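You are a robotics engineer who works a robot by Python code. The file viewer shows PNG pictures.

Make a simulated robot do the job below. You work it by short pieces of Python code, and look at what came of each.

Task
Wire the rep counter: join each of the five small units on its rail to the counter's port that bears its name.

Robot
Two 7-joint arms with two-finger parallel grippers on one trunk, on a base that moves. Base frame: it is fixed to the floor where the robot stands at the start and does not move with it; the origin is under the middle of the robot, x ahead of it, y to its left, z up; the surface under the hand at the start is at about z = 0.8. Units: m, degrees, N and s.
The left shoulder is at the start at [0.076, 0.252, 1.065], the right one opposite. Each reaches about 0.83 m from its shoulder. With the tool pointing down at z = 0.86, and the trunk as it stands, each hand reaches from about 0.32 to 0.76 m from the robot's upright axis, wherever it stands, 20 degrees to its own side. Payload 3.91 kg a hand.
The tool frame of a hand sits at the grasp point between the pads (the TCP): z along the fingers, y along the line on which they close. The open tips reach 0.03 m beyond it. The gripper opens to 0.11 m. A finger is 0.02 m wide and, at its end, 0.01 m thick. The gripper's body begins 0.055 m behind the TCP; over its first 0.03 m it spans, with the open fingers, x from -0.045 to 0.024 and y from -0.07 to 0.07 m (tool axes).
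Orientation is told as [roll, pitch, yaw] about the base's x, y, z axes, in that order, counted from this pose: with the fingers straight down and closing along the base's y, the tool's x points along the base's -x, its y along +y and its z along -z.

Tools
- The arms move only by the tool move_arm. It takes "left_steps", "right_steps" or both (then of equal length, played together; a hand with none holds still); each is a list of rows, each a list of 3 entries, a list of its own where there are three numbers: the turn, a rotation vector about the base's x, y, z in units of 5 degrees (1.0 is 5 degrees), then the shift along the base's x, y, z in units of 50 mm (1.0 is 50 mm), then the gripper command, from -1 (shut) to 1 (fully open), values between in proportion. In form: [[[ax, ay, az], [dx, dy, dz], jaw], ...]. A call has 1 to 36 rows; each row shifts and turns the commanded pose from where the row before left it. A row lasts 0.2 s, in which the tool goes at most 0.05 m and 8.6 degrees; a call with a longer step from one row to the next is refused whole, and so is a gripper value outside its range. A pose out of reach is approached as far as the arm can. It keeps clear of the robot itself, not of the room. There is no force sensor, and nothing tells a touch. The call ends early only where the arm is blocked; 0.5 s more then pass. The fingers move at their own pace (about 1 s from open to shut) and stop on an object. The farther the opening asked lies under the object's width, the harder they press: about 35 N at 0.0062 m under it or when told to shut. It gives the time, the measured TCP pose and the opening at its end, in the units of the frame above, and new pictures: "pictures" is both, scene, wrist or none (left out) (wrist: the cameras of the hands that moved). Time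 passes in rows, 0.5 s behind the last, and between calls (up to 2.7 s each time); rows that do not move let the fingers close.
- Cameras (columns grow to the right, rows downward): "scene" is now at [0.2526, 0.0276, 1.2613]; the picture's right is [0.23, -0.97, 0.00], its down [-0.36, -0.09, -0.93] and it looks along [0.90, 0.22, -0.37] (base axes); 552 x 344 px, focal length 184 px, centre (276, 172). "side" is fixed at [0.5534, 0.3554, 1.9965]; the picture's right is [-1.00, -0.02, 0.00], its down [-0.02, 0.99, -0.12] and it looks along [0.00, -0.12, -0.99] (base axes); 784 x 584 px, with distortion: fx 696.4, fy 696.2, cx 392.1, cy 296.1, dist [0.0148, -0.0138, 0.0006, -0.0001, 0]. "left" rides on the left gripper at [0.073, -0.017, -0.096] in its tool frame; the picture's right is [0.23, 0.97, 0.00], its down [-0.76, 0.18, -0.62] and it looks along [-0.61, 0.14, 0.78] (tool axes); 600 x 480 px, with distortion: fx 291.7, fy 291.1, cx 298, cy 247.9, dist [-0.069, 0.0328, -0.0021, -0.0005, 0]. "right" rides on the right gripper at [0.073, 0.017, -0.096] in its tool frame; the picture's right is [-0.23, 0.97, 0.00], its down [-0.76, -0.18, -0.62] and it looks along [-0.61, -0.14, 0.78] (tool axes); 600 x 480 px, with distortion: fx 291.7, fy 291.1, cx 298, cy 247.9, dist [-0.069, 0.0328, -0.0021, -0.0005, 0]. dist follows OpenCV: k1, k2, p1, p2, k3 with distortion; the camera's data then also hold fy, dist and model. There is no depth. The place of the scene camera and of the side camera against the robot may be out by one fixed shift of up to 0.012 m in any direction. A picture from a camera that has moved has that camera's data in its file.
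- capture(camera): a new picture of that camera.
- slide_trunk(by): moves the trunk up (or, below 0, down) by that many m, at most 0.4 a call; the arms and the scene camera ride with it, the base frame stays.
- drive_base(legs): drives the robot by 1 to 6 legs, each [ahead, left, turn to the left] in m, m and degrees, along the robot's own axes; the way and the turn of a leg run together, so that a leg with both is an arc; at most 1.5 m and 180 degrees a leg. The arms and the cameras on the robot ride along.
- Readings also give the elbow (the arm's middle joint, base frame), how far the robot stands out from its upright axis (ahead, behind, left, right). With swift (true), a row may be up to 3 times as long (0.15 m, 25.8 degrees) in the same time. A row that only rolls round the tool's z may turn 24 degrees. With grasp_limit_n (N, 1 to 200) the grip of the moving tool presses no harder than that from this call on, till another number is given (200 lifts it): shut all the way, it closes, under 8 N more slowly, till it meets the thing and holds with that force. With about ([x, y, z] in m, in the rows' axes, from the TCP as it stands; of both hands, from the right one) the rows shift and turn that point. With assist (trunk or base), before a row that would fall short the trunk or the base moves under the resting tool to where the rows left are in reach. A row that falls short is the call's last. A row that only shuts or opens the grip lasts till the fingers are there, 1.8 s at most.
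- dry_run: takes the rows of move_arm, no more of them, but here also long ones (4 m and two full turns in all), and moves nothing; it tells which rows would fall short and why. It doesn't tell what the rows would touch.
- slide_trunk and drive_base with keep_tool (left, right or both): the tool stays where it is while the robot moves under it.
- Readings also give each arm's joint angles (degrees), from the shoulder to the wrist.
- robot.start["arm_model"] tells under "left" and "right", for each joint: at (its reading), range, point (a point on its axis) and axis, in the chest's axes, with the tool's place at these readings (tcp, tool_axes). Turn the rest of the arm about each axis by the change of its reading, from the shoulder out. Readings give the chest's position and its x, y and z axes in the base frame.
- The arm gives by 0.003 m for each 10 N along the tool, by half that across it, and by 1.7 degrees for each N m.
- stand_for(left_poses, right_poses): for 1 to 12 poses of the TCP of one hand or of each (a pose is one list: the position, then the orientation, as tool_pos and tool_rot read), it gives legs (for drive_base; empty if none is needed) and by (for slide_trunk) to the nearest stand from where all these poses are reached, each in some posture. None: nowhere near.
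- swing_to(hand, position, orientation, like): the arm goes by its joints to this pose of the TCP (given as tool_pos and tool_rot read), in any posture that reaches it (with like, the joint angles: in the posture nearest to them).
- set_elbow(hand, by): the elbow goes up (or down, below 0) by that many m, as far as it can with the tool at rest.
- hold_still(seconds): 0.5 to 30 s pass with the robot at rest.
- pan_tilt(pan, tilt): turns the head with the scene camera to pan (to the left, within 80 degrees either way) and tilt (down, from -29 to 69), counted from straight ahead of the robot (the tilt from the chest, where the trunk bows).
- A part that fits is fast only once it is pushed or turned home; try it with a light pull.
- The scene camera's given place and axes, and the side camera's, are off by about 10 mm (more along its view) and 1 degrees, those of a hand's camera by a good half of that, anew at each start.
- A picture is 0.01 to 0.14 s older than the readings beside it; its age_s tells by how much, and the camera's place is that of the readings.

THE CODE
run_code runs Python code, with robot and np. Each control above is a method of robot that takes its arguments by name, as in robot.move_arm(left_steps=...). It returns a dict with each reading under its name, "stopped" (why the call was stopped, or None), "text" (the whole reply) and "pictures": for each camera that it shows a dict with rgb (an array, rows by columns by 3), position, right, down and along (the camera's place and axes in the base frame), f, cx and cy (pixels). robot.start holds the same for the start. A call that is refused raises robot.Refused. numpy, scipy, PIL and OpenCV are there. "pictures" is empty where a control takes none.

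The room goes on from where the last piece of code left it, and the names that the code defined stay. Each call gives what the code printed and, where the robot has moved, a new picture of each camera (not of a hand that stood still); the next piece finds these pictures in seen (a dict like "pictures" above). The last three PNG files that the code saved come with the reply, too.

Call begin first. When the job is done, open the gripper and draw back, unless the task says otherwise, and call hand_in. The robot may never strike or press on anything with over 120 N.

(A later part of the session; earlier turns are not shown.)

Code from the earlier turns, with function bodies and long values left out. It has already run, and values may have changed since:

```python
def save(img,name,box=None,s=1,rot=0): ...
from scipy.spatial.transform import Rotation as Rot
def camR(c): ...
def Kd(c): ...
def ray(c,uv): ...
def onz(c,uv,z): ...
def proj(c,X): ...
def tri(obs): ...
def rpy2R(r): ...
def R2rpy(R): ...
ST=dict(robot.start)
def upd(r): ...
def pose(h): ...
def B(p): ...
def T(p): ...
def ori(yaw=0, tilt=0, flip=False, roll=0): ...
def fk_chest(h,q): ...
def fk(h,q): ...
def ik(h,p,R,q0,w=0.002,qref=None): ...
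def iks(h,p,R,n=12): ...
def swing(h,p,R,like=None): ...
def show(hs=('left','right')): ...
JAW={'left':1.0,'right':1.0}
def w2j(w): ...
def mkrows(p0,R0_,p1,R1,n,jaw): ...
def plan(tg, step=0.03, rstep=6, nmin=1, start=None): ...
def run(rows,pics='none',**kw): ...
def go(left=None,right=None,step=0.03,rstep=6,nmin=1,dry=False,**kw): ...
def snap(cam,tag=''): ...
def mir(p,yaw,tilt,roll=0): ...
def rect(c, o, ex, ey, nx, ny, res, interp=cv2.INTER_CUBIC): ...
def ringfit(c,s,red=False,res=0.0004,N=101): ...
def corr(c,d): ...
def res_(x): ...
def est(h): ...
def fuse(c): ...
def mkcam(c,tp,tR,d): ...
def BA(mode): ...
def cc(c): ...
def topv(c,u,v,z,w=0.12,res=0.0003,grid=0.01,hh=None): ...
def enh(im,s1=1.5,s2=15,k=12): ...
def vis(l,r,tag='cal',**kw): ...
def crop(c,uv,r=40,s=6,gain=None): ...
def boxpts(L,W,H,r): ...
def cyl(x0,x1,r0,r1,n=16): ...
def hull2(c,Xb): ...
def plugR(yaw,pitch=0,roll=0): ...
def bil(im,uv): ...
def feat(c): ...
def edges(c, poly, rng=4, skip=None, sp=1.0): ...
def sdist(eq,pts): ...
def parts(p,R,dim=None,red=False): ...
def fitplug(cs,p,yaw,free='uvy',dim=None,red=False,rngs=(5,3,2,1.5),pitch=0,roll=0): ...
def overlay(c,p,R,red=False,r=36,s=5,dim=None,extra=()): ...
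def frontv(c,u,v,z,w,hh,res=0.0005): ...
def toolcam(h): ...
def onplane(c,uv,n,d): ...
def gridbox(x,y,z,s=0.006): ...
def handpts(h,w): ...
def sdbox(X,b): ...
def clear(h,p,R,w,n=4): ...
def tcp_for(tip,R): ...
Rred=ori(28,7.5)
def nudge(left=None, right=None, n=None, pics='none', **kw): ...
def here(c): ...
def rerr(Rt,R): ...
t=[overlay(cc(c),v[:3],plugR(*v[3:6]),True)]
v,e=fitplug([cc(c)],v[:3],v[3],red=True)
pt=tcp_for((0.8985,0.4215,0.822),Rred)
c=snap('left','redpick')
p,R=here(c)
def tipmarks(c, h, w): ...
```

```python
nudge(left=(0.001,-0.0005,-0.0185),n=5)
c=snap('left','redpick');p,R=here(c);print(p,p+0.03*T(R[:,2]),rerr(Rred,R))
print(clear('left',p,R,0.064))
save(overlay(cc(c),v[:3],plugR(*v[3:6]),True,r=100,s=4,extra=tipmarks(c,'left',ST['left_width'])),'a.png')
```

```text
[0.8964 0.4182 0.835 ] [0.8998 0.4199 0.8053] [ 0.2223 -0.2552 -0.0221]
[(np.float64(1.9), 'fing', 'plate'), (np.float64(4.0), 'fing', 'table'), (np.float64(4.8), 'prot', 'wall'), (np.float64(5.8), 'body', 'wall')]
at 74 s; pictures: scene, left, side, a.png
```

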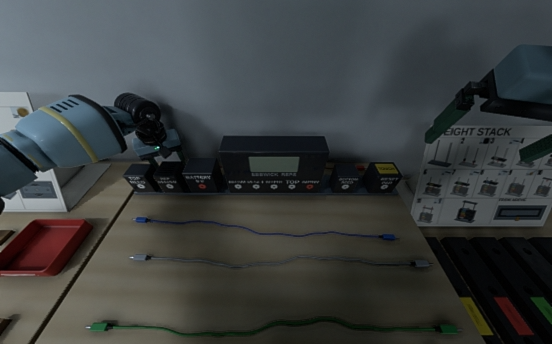

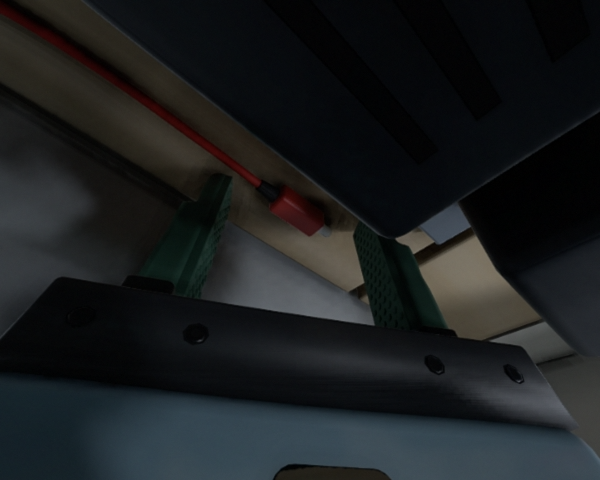

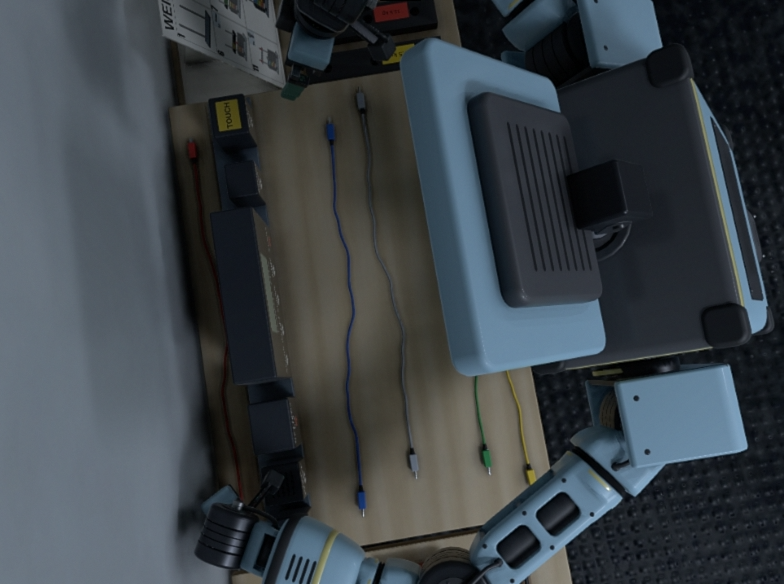

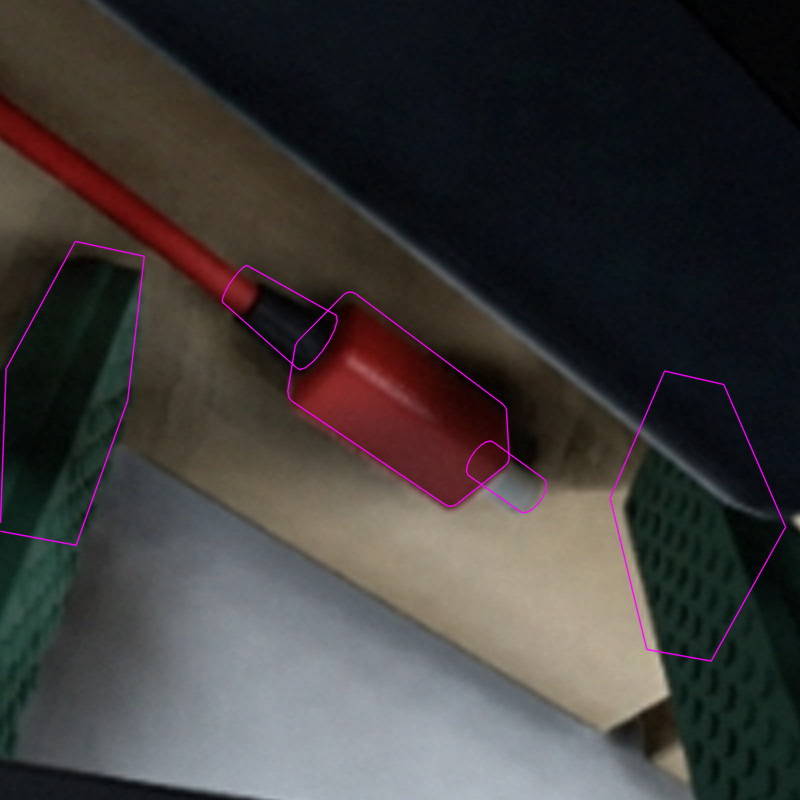

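```python
nudge(left=(0,0,-0.002),n=2)
def grip(hs,w,limit=None,n=1,pics='none'):
    for h in hs: JAW[h]=w2j(w)
    kw={} if limit is None else dict(grasp_limit_n=limit)
    return run({h:[[[0,0,0],[0,0,0],JAW[h]]]*n for h in hs},pics,**kw)
t=[]
for w in (0.045,0.03):
    grip(['left'],w,limit=12); c=snap('left'); t.append(crop(c,(290,205),70,3)[0]); print(ST['left_width'])
grip(['left'],0,limit=12,n=3); c=snap('left'); t.append(crop(c,(290,205),70,3)[0]); print(ST['left_width'],here(c)[0])
save(np.hstack(t),'a.png')
```

```text
0.0464
0.0291
0.0136 [0.896  0.4179 0.833 ]
at 79 s; pictures: scene, left, side, a.png
```

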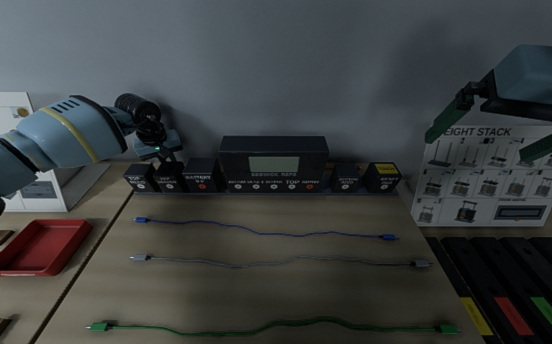

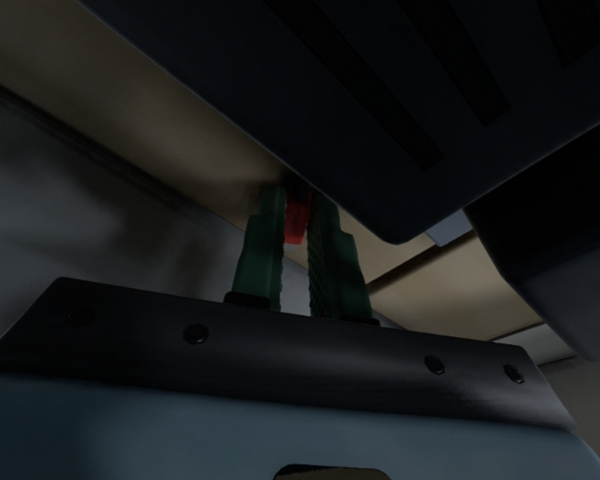

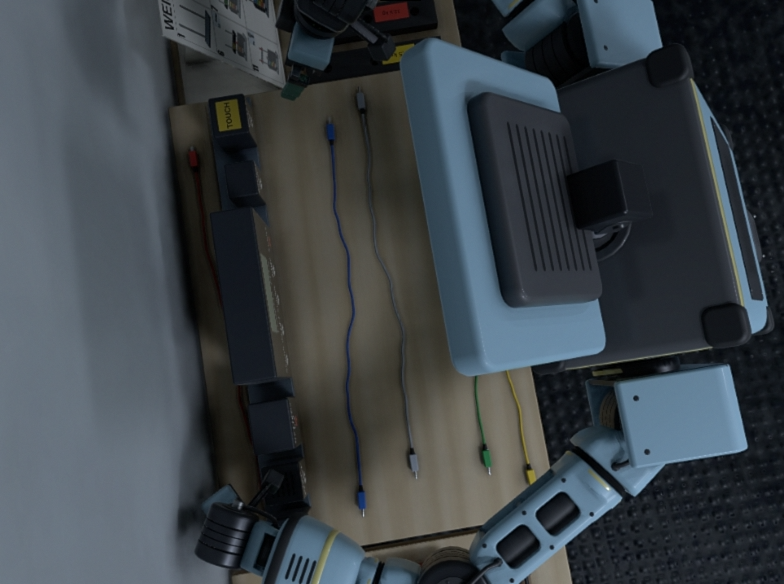

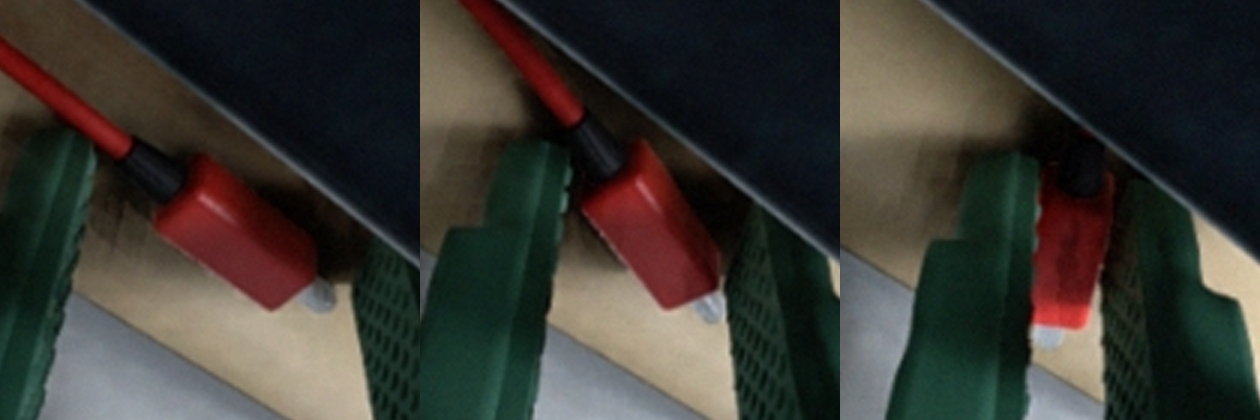

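```python
grip(['left'],0,limit=25,n=2); print(ST['left_width'])
nudge(left=(-0.002,0,0.03),n=4)
nudge(left=(-0.004,-0.01,0.09),n=6)
def wp(tip,yaw,tilt,roll=0):
    R=ori(yaw,tilt,roll=roll); return (tcp_for(tip,R),R)
path=[wp((0.89,0.39,1.05),25,30),wp((0.885,0.35,1.25),15,60),wp((0.885,0.35,1.45),0,85),wp((0.885,0.36,1.61),0,100)]
go(left=path,dry=True,step=0.03)
print(ST['left_width'])
```

```text
0.0109
every row is in reach
0.0108
at 82 s; pictures: scene, left, side
```

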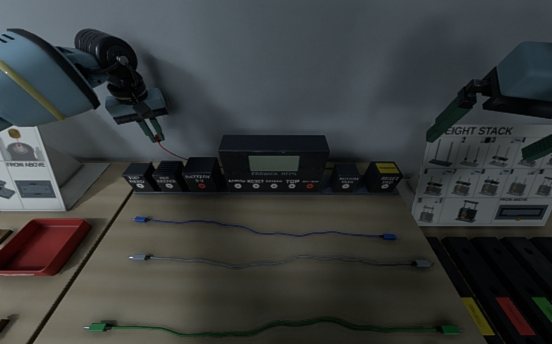

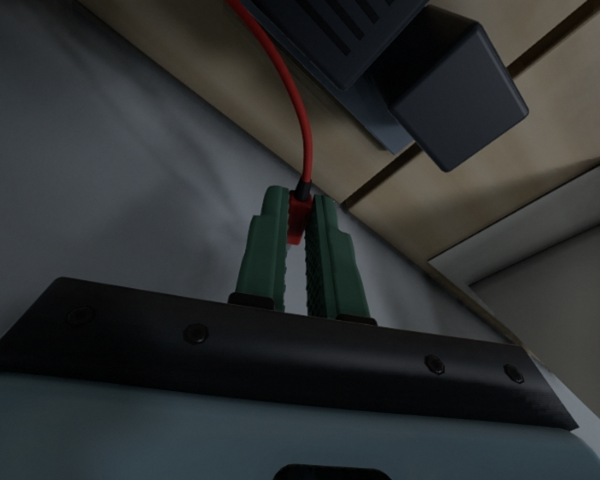

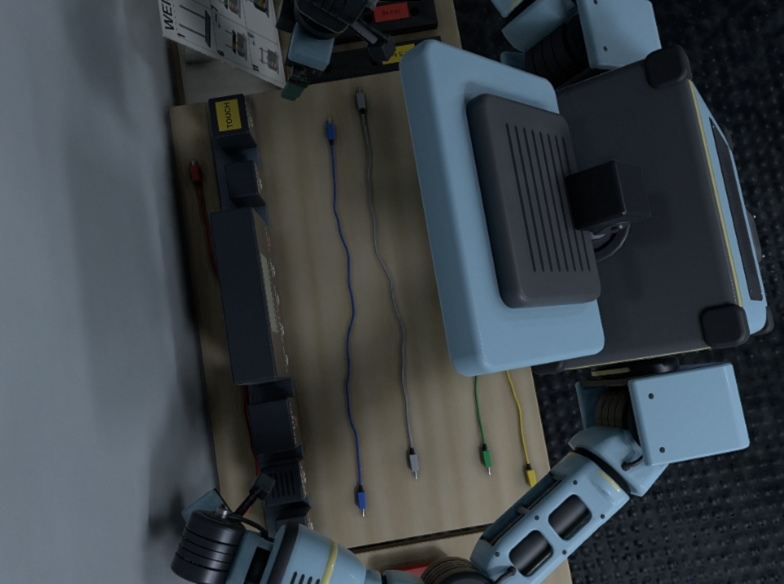

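```python
upd(robot.pan_tilt(pan=10,tilt=25))
path=[wp((0.893,0.39,1.05),25,30),wp((0.893,0.36,1.25),15,60)]
go(left=path,step=0.015); show(['left'])
```

```text
off left [-0.3  2.1 -0.8] [-0.21 -0.16  0.37]
left T [0.8676 0.3553 1.2642] rpy [ -0.5 -60.1  15.8] w 0.0108 q [153.9, 38.4, -83.6, 88.9, -119.6, 89.3, -119.9] elb [0.5427 0.5257 1.2162]
at 89 s; pictures: scene, left, side
```

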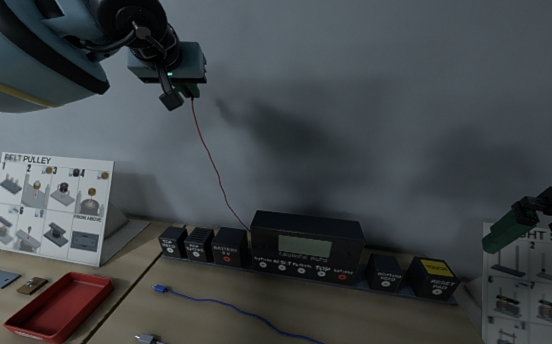

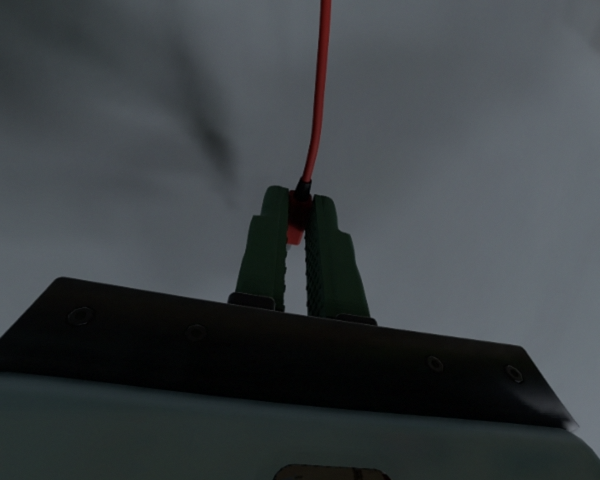

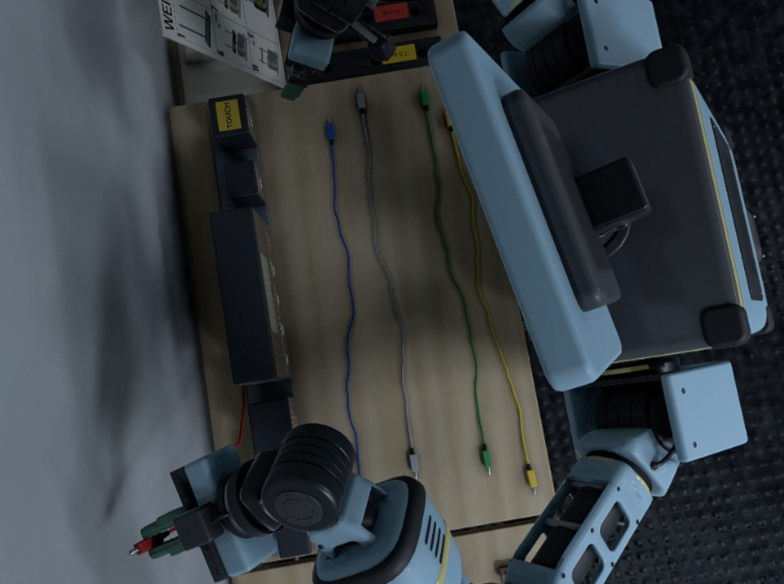

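```python
path=[wp((0.893,0.35,1.45),0,85),wp((0.89,0.36,1.61),0,95)]
go(left=path,step=0.012); upd(robot.hold_still(seconds=1.5)); show(['left'])
c=snap('scene'); save(crop(c,(220,200),80,5)[0],'a.png')
```

```text
off left [-0.2 -2.7  0.5] [ 0.31 -0.39  0.21]
left T [0.8595 0.3574 1.6074] rpy [ 177.   -84.7 -176.7] w 0.0108 q [169.8, 8.5, -43.0, 21.9, -140.9, 58.5, -172.5] elb [0.5126 0.371  1.3237]
at 96 s; pictures: scene, left, side, a.png
```

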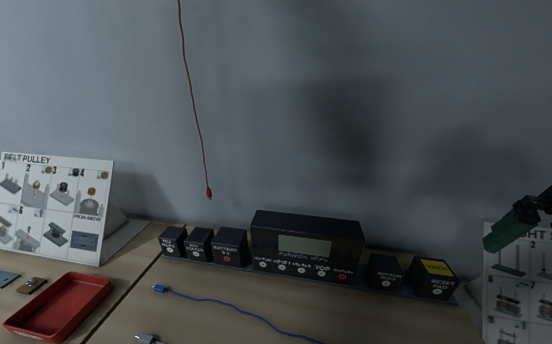

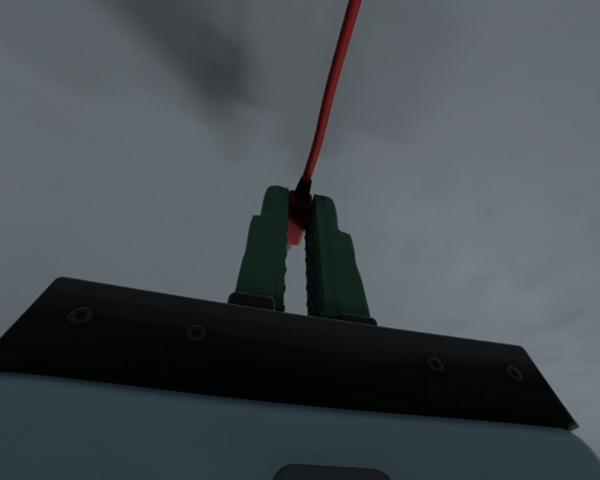

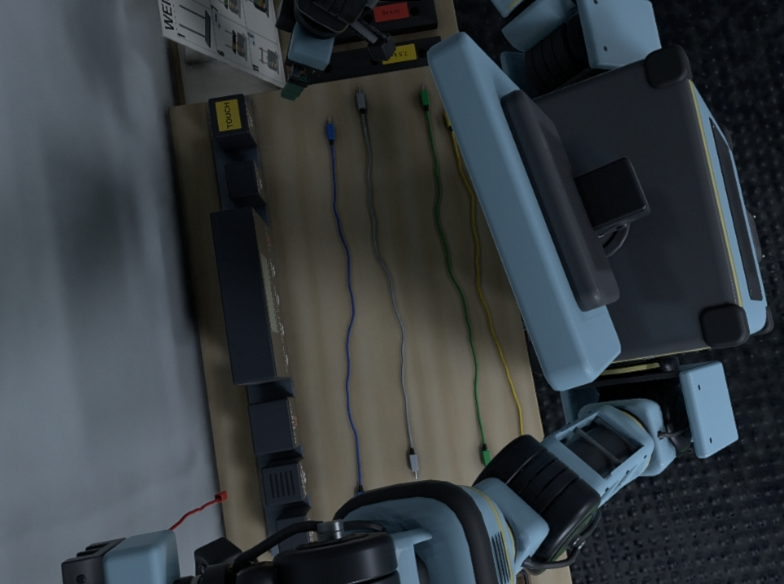

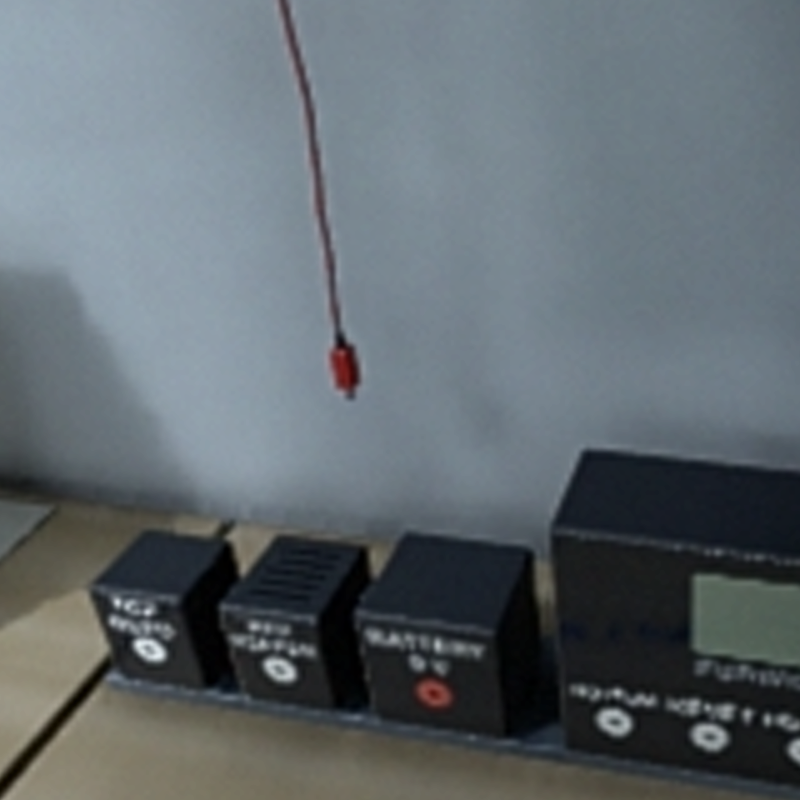

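```python
go(left=wp((0.85,0.37,1.60),0,90),step=0.008)
upd(robot.drive_base(legs=[[-0.17,0,0]])); print(ST['robot x, y, heading']); show()
upd(robot.pan_tilt(pan=5,tilt=40))
path=[wp((0.60,0.44,1.53),0,85),wp((0.55,0.45,1.48),-20,80),wp((0.55,0.33,1.38),-50,70),wp((0.55,0.15,1.22),-80,55),wp((0.55,0.0,1.05),-90,40)]
go(left=path,dry=True,step=0.04,rstep=8)
```

```text
off left [0.9 1.7 0.9] [-0.17  0.11 -0.3 ]
[0.0469, 0.1002, 11.1]
left T [0.6513 0.371  1.6008] rpy [-58.3 -89.7  58.1] w 0.0108 q [169.1, 14.2, -43.1, 34.5, -138.9, 72.1, -169.3] elb [0.3463 0.4068 1.3173]
right T [ 0.5035 -0.22    1.0999] rpy [ -0.3 -20.  -20.2] w 0.11 q [150.2, 61.4, -81.1, 119.7, -81.4, 108.5, -102.0] elb [ 0.3001 -0.4393  1.1514]
left hand would fall short: row 13, 14, 15, 16, 17, 21, 22, 23 (row 13: joint 7 at its end (1 is at the shoulder); short by 0.009 m and 2.0 degrees; another posture of the arm reaches the last pose; with assist the robot looks for a place from which the rows are in reach)
at 101 s; pictures: scene, right, left, side
```

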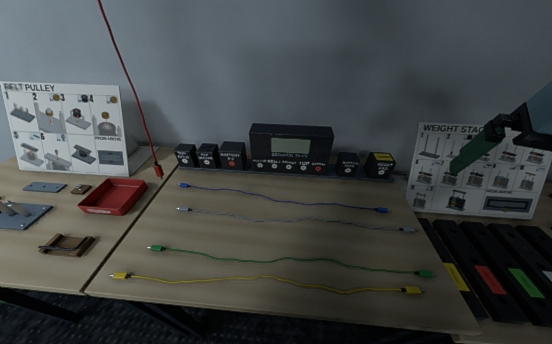

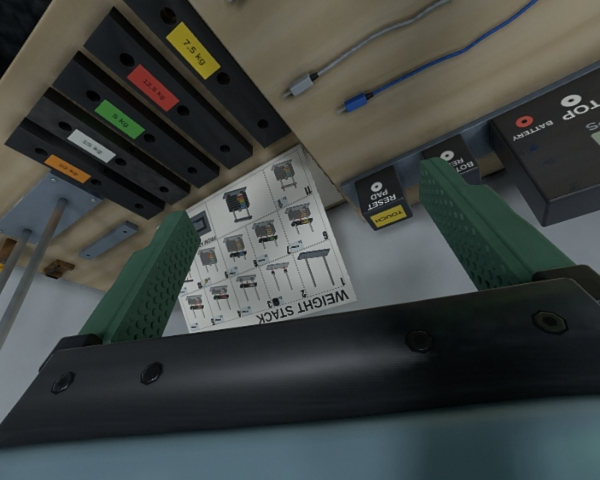

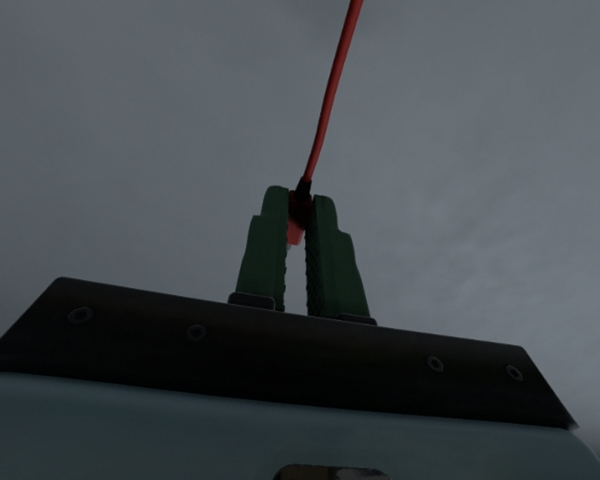

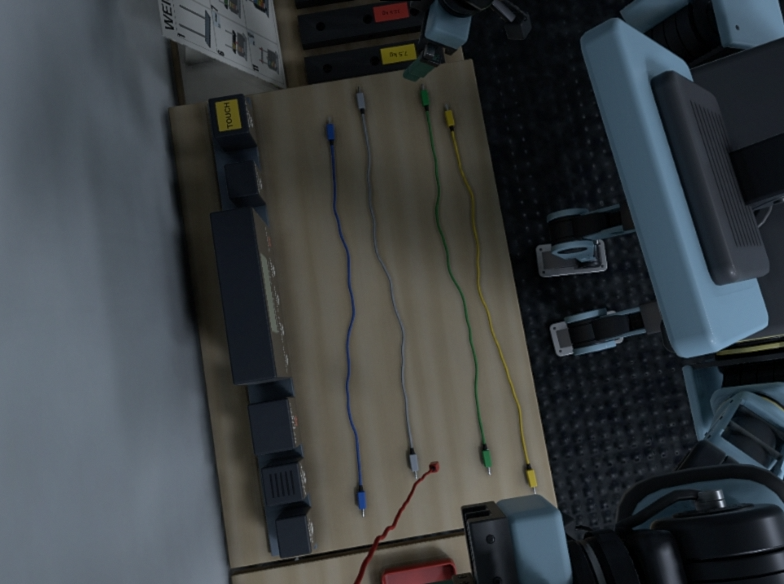

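```python
upd(robot.hold_still(seconds=8))
for path in ([wp((0.60,0.44,1.53),5,80),wp((0.55,0.45,1.48),0,70),wp((0.55,0.33,1.38),-15,60),wp((0.55,0.15,1.22),-35,45),wp((0.55,0.0,1.05),-50,30),wp((0.55,-0.15,0.85),-65,10)],):
    go(left=path,dry=True,step=0.06,rstep=12)
    q=np.array(ST['left_joint angles'])
    for p_,R_ in path:
        q,e=ik('left',B(p_),R_,q); print(np.round(q),round(e,3),T(fk('left',q)[2][3]))
```

```text
left hand would fall short: row 12, 13, 14, 15, 16, 17, 18, 19, 20, 21 (row 12: the arm would meet the robot's body; short by 0.045 m and 5.0 degrees; no clear posture reaches the last pose from here; it does with the base 0.0 m ahead and -0.1 to the left; it does with the tool turned by [-12.0, -9.0, 0.0] degrees about the base axes; with assist the robot looks for a place from which the rows are in reach)
[ 167.   35.  -53.   67. -126.   93. -157.] 0.0 [0.325  0.5131 1.2794]
[ 168.   42.  -52.   75. -113.  104. -156.] 0.0 [0.3071 0.5468 1.2642]
[ 159.   43.  -53.   93.  -96.  102. -143.] 0.0 [0.3332 0.5501 1.2348]
[ 147.   32.  -61.  106.  -88.   91. -135.] 0.0 [0.3997 0.4937 1.2022]
[ 138.   12.  -77.   99.  -91.   80. -140.] 0.0 [0.454  0.3815 1.1607]
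[ 122.  -23.  -90.   54.  -92.   78. -168.] 0.035 [0.4319 0.184  1.0651]
at 112 s; pictures: scene, side
```

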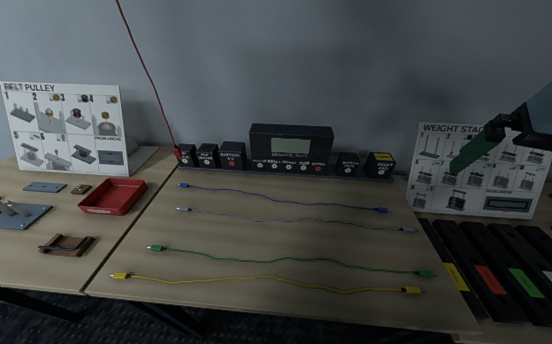

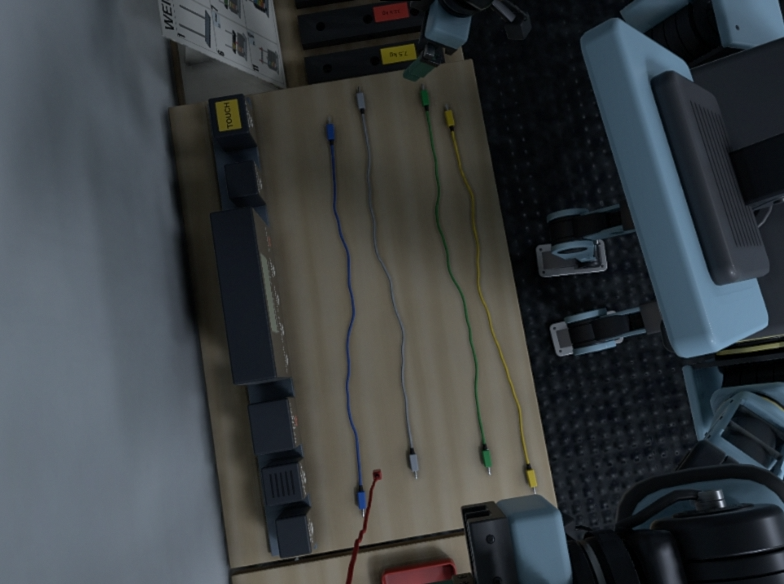

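```python
path=[wp((0.60,0.45,1.55),5,82),wp((0.555,0.46,1.51),0,78)]
go(left=path,step=0.006,rstep=1.5)
upd(robot.drive_base(legs=[[-0.09,0,0]],keep_tool='left')); print(ST['robot x, y, heading']); show()
path=[wp((0.555,0.45,1.46),0,72),wp((0.55,0.33,1.38),-15,60),wp((0.55,0.2,1.26),-30,50)]
go(left=path,dry=True,step=0.03,rstep=6)
```

```text
off left [ 0.4 -1.2 -1.1] [ 0.04 -0.1   0.2 ]
[-0.0416, 0.0804, 11.1]
left T [0.5276 0.4603 1.5154] rpy [  0.3 -78.1  -0.1] w 0.0108 q [159.8, 32.4, -41.5, 60.2, -130.1, 91.3, -167.4] elb [0.2661 0.5039 1.2583]
right T [ 0.4167 -0.2187  1.1011] rpy [ -0.3 -20.  -20.1] w 0.11 q [150.2, 61.4, -81.1, 119.6, -81.4, 108.6, -102.0] elb [ 0.2143 -0.4418  1.1556]
every row is in reach
at 121 s; pictures: scene, right, left, side
```

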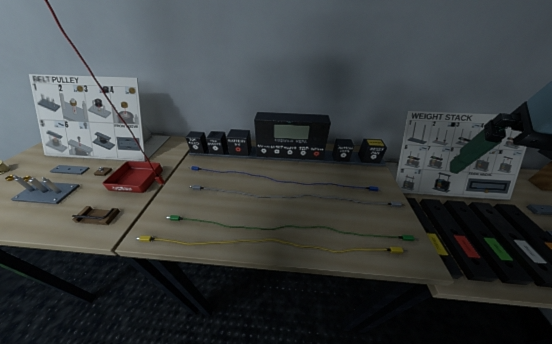

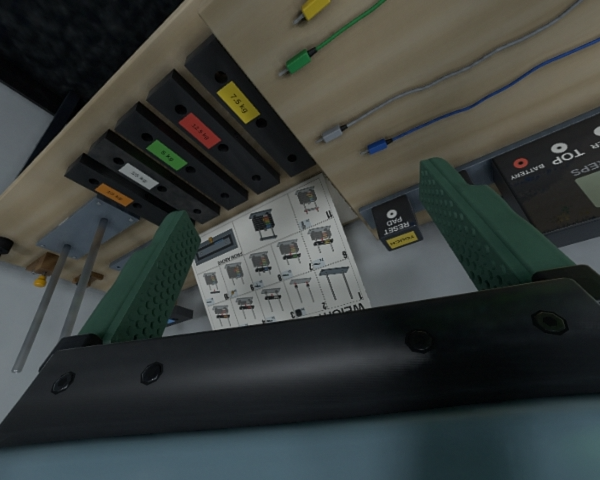

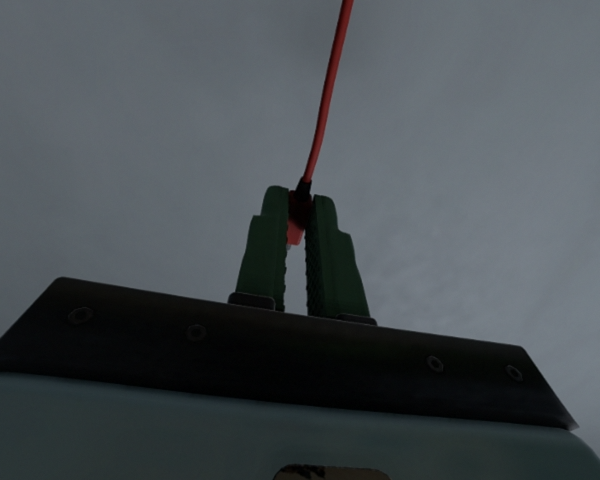

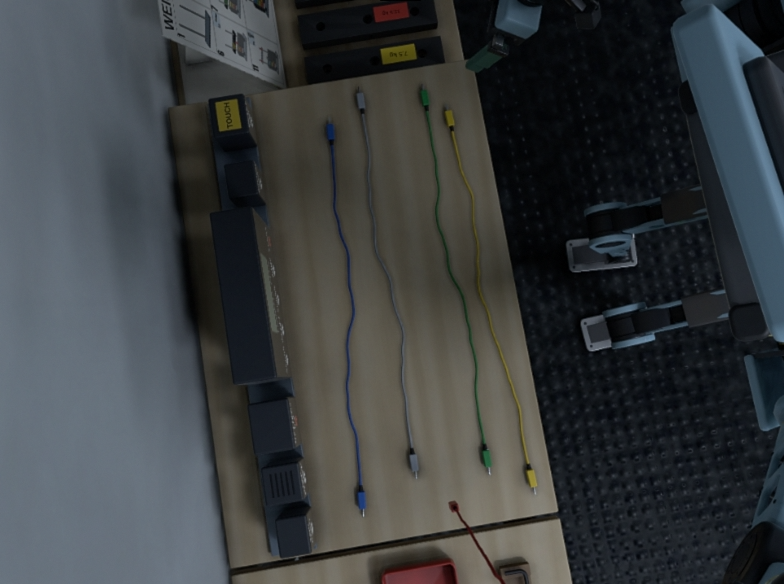

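```python
path=[wp((0.555,0.45,1.465),0,73),wp((0.553,0.41,1.435),-5,68),wp((0.55,0.33,1.37),-15,60),wp((0.55,0.2,1.24),-30,50)]
go(left=path,step=0.012,rstep=3); show(['left'])
```

```text
left T [0.5294 0.2108 1.2584] rpy [  0. -50. -30.] w 0.0108 q [136.0, 28.6, -48.5, 94.1, -103.8, 96.1, -147.7] elb [0.3397 0.4805 1.1529]
at 130 s; pictures: scene, left, side
```

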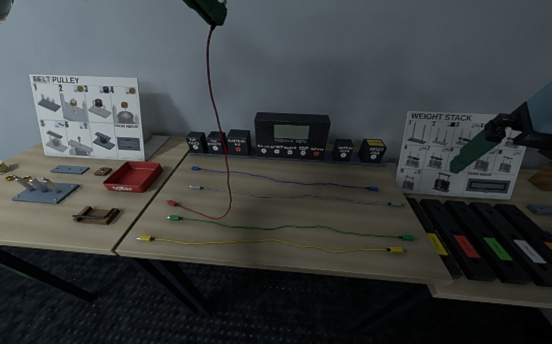

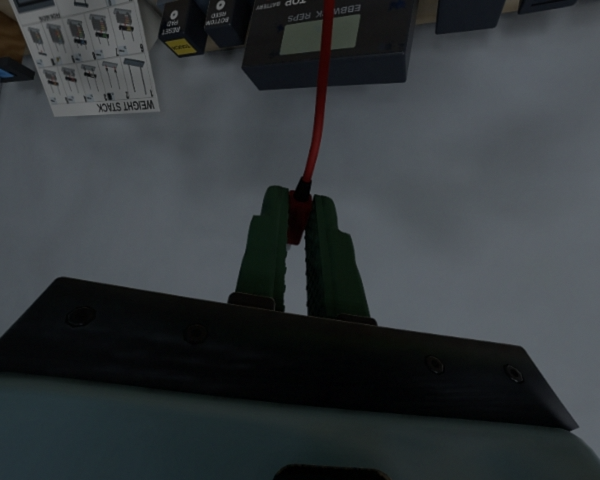

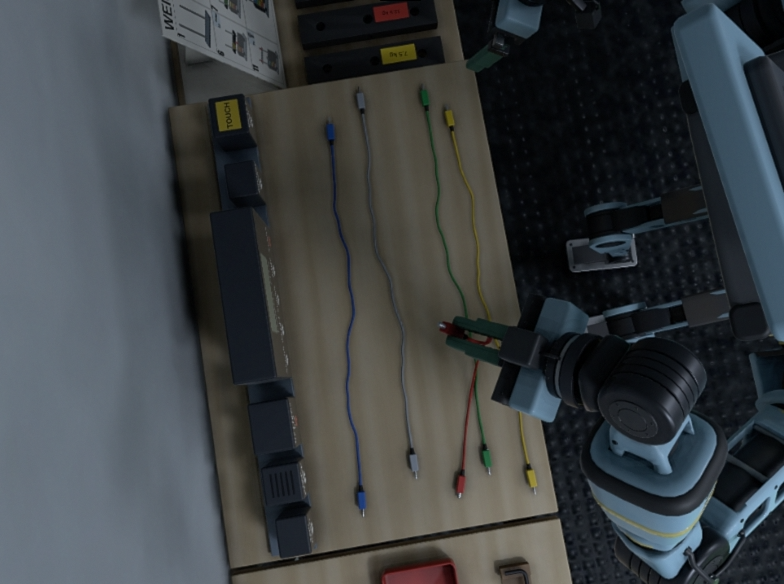

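```python
c=snap('right'); print('stand',T(onz(cc(c),(75,225),0.81)))
go(left=wp((0.57,0.10,1.17),-40,45),step=0.012,rstep=3)
upd(robot.drive_base(legs=[[0.05,-0.2,0]],keep_tool='left')); print(ST['robot x, y, heading']); show()
path=[wp((0.57,-0.05,1.0),-50,30),wp((0.56,-0.17,0.88),-60,15),wp((0.555,-0.225,0.83),-65,8)]
go(left=path,dry=True)
```

```text
stand [ 0.4903 -0.7569  0.81  ]
 off left [-1.6  0.1  0.3] [ 0.22 -0.18  0.08]
[0.0433, -0.0993, 11.4]
left T [0.5513 0.1186 1.1924] rpy [ -0.  -44.8 -39.8] w 0.0108 q [123.2, 46.2, -40.4, 104.2, -90.5, 95.9, -162.8] elb [0.3403 0.3721 1.0932]
right T [ 0.4676 -0.414   1.1001] rpy [ -0.3 -20.1 -19.9] w 0.11 q [150.0, 61.5, -81.2, 119.8, -81.5, 108.4, -102.0] elb [ 0.2657 -0.6402  1.1532]
every row is in reach
at 137 s; pictures: scene, right, left, side
```

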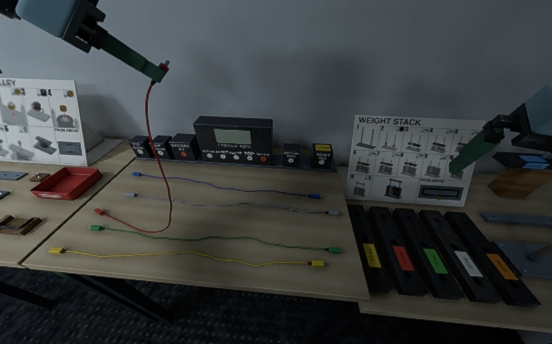

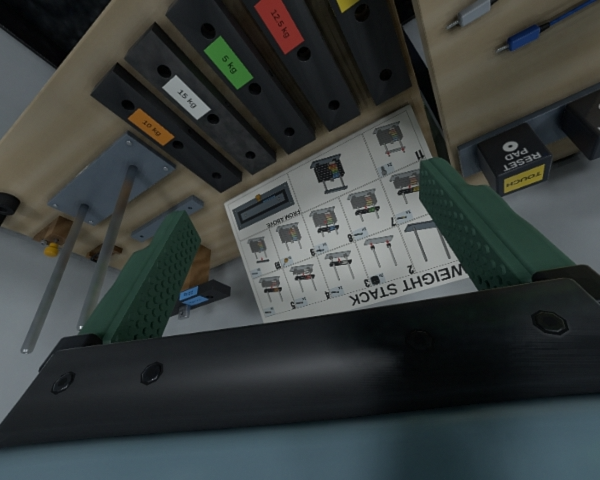

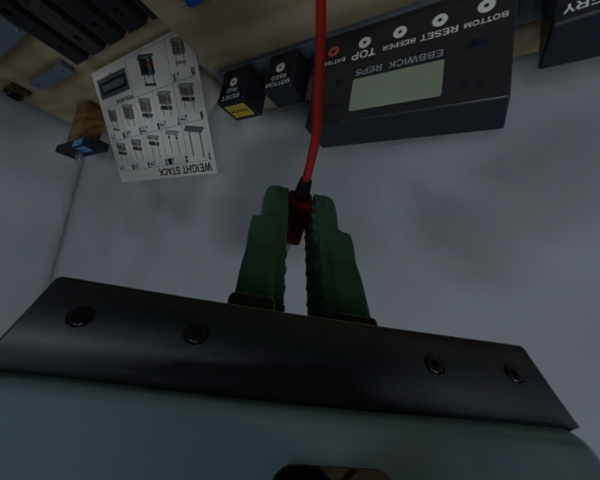

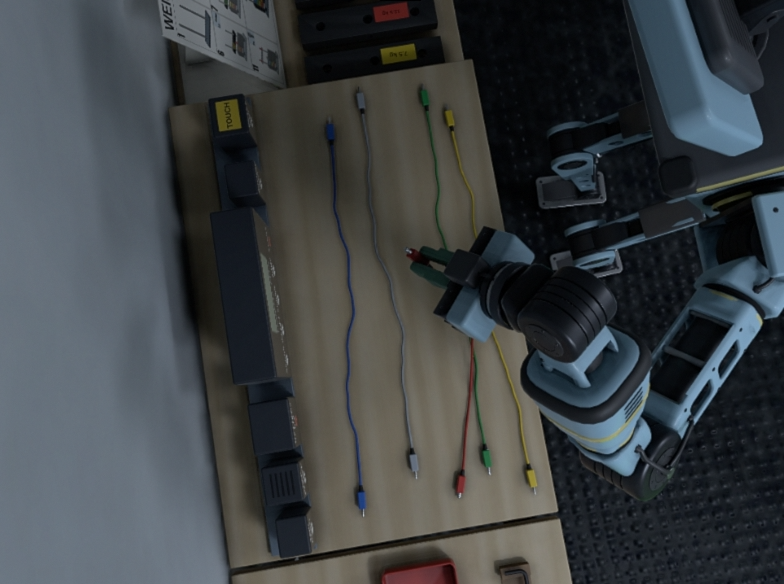

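```python
path=[wp((0.58,-0.08,1.0),-50,30),wp((0.57,-0.19,0.88),-62,15),wp((0.555,-0.225,0.83),-70,8)]
go(left=path,step=0.012,rstep=3); show(['left'])
```

```text
off left [ 4.8 14.6 18. ] [-2.67 -0.85  3.47]
left T [ 0.5583 -0.2065  0.8777] rpy [ -0.2 -10.8 -66.5] w 0.0108 q [120.4, -0.8, -88.6, 73.3, -93.0, 80.1, -172.6] elb [0.4293 0.113  1.0624]
at 146 s; pictures: scene, left, side
```

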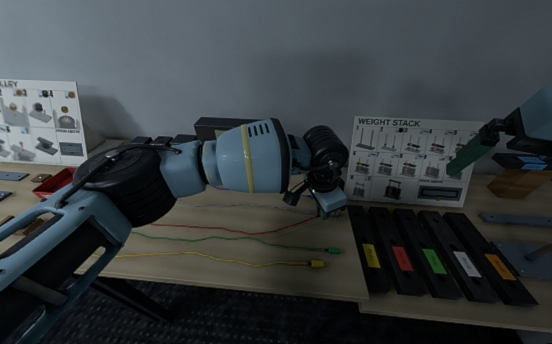

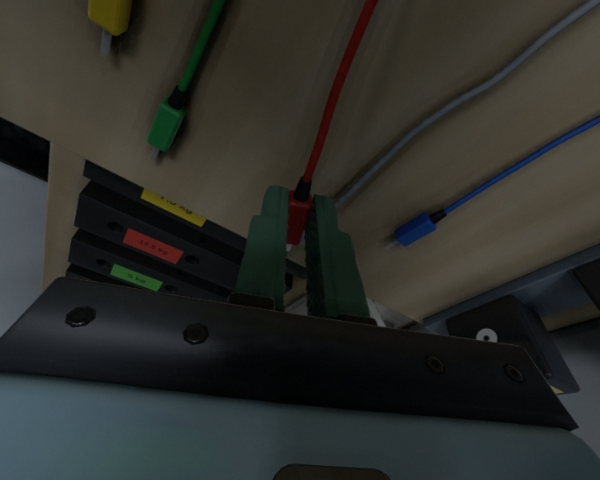

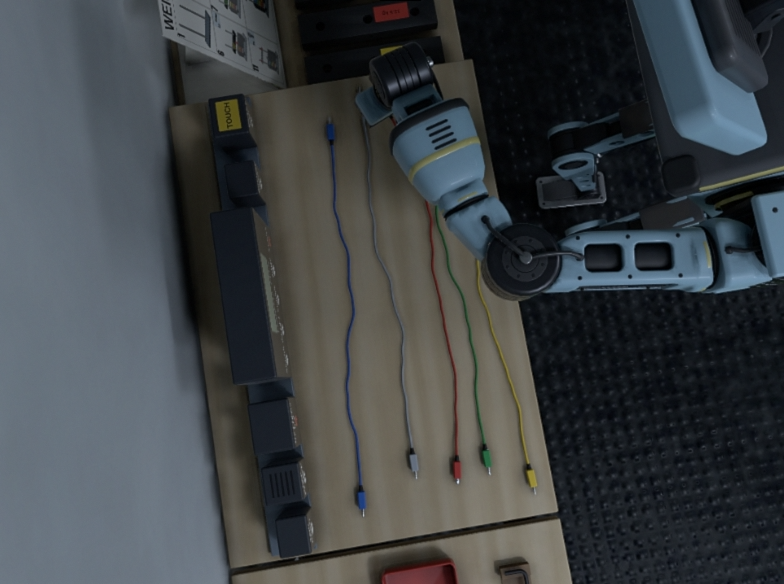

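```python
go(left=wp((0.553,-0.215,0.82),-62,8),step=0.01,rstep=3)
c=snap('left');p,R=here(c);print(p+0.03*T(R[:,2]))
nudge(left=(0,0,0.8045-(p+0.03*T(R[:,2]))[2]),n=3)
grip(['left'],0.03,n=2)
c=snap('left');p,R=here(c);print(p+0.03*T(R[:,2]))
nudge(left=(0,0,0.08),n=5); show(['left'])
```

```text
off left [ 1.5 -0.7  1.9] [ 0.4  -0.12 -0.16]
[ 0.5542 -0.2153  0.8209]
[ 0.5534 -0.2156  0.8039]
left T [ 0.549  -0.2121  0.9128] rpy [  0.3  -7.7 -62.2] w 0.0302 q [127.0, -3.3, -90.3, 71.8, -87.1, 83.5, -167.4] elb [0.4289 0.098  1.0925]
at 150 s; pictures: scene, left, side
```

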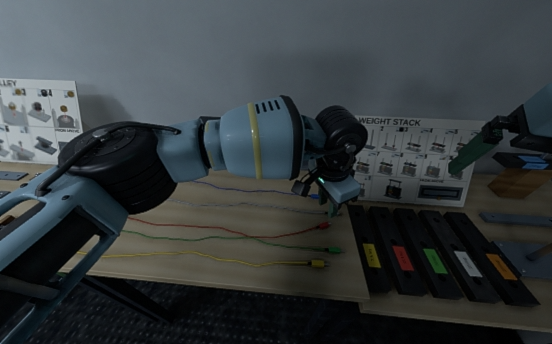

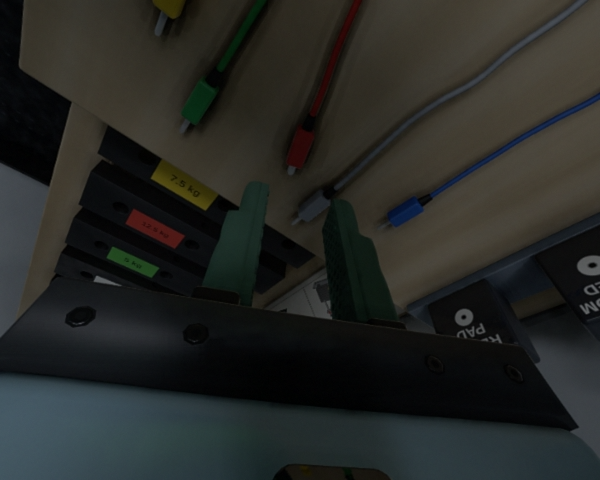

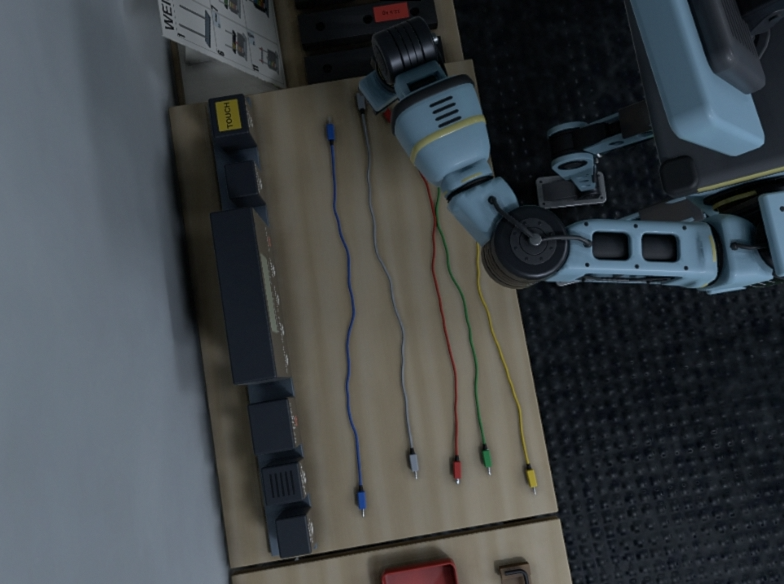

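```python
JAW['left']=w2j(0.04);JAW['right']=w2j(0.04)
go(left=[wp((0.55,-0.15,0.98),-45,15),wp((0.55,0.17,1.02),0,25)])
x,y,hd=ST['robot x, y, heading']; d=T((0.0396-x,0.0977-y,0))
upd(robot.drive_base(legs=[[float(d[0]+0.01),float(d[1]),float(10.9-hd)]])); print(ST['robot x, y, heading'])
upd(robot.pan_tilt(pan=0,tilt=42))
TIP=0.028; TILT=30
def gp(tip,yaw,tilt=TILT):
    R=ori(yaw,tilt); return (np.array(tip)-T(R[:,2])*TIP,R)
go(left=[gp((0.68,0.42,0.95),60,25),gp((0.705,0.426,0.87),87)],right=[gp((0.62,-0.2,0.97),-60,25),gp((0.664,-0.205,0.87),-93.8)]); show()
```

```text
off left [ 4.6 -0.3  1.3] [-0.18 -0.3  -0.08]
[0.0468, 0.0995, 10.7]
 off left [-2.4 -1.1  0.5] [-0.   -0.09  0.05]
 off right [0.4 1.  1.2] [ 0.1  -0.01  0.1 ]
left T [0.7019 0.4109 0.8947] rpy [ -0.1 -30.   87.1] w 0.0399 q [124.4, 32.0, -96.1, 72.0, -110.9, 103.9, -55.0] elb [0.445  0.4896 1.0743]
right T [ 0.6654 -0.19    0.8954] rpy [  0.  -29.9 -93.7] w 0.0399 q [130.8, 28.8, -106.2, 78.3, -98.6, 103.4, -39.6] elb [ 0.4446 -0.2991  1.1087]
at 161 s; pictures: scene, right, left, side
```

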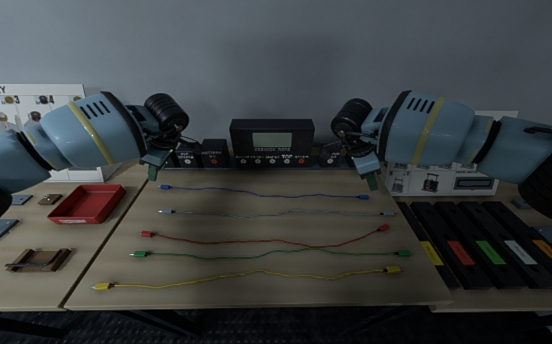

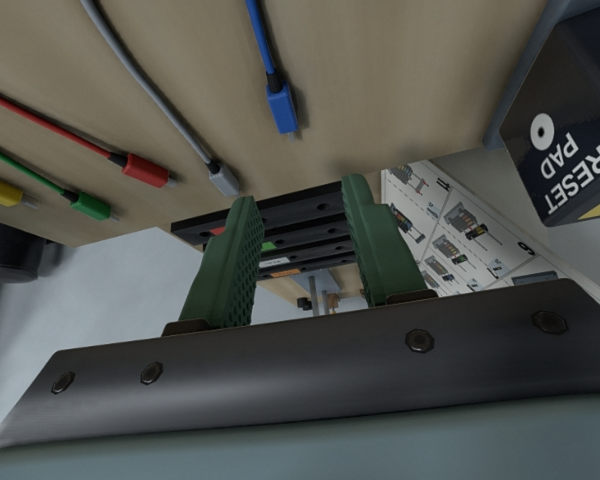

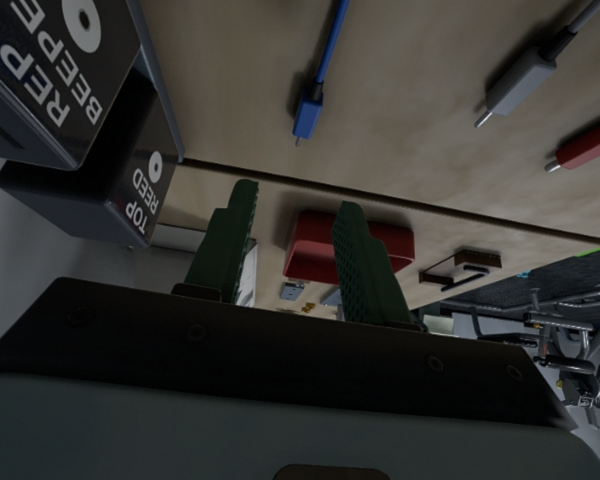

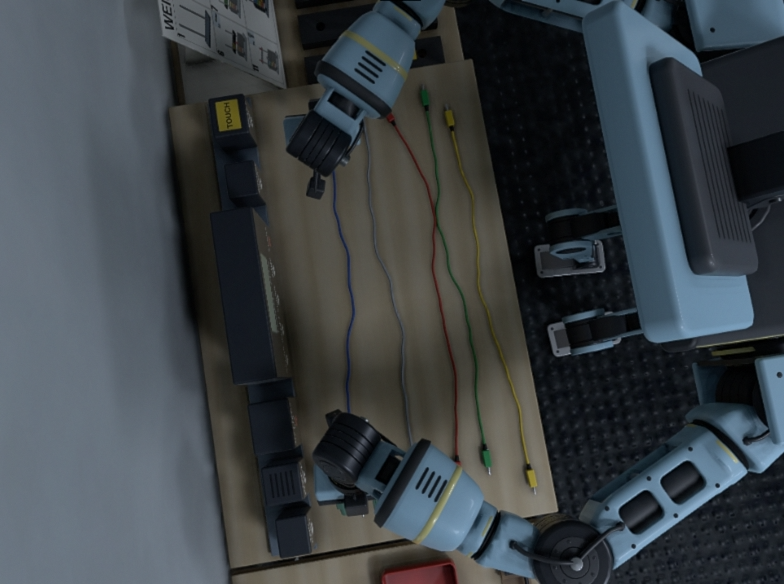

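```python
HS=('left','right')
YOFF={'left':0.001,'right':0.002}   # finger mid-plane in my calibrated tool frame
PL={'left':np.array([0.705,0.426,0.806,87.0]),'right':np.array([0.664,-0.205,0.806,-93.8])}
PV={'left':[],'right':[]}
def tipof(c):
    p,R=here(c); return p+T(R@np.array([0,YOFF[c['cam']],TIP])),R
def lookplug(h,red=False,rngs=(6,4,2,1.5),keep=True):
    c=snap(h,'plug'); k=cc(c)
    v,e=fitplug([k],PL[h][:3],PL[h][3],red=red,rngs=rngs)
    tp,R=tipof(c)
    print(h,'plug',v[:4],'e %.2f'%e,'tip',tp,'rot',rerr(ori(v[3],TILT),R).round(2))
    if keep: PV[h].append(k)
    return c,v,overlay(k,v[:3],plugR(*v[3:6]),red,r=30,s=5)
def approach(hs,z,red=False,along=0.0,n=None):
    mv={};t=[]
    for h in hs:
        c,v,im=lookplug(h,red);t.append(im); PL[h]=v[:4]
        tp,R=tipof(c); d=np.array([np.cos(np.radians(v[3])),np.sin(np.radians(v[3])),0])
        mv[h]=(np.array([v[0],v[1],z])+along*d-tp,rerr(ori(v[3],TILT),R))
    nudge(**mv,n=n); return t
t=approach(HS,0.845);t+=approach(HS,0.825)
for h in HS: t.append(lookplug(h)[2])
save(np.vstack([np.hstack(t[0::2]),np.hstack(t[1::2])]),'a.png')
for h in HS: print(h,fitplug(PV[h],PL[h][:3],PL[h][3],'uvzy'))
```

```text
left plug [ 0.7031  0.427   0.806  87.0317] e 0.29 tip [0.7016 0.4251 0.8706] rot [-0.01  0.18 -0.  ]
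right plug [  0.6631  -0.2075   0.806  -93.4397] e 0.19 tip [ 0.6664 -0.2056  0.8711] rot [-0.12  0.01  0.29]
left plug [ 0.7042  0.4262  0.806  86.7835] e 0.24 tip [0.7046 0.427  0.8439] rot [-0.07  0.04 -0.2 ]
right plug [  0.6639  -0.2075   0.806  -93.4621] e 0.18 tip [ 0.6631 -0.2081  0.8435] rot [-0.   -0.2  -0.11]
left plug [ 0.7037  0.4263  0.806  86.6326] e 0.24 tip [0.7034 0.4263 0.8249] rot [-0.05  0.08 -0.38]
right plug [  0.663   -0.2079   0.806  -93.8467] e 0.34 tip [ 0.6631 -0.2085  0.8251] rot [ 0.07 -0.04  0.11]
left (array([ 0.7035,  0.4284,  0.8046, 86.3997,  0.    ,  0.    ,  0.0275,  0.0115,  0.0118]), np.float64(0.40354195596538034))
right (array([  0.6638,  -0.2048,   0.8081, -94.532 ,   0.    ,   0.    ,   0.0275,   0.0115,   0.0118]), np.float64(0.2450911952935826))
at 164 s; pictures: scene, right, left, side, a.png
```

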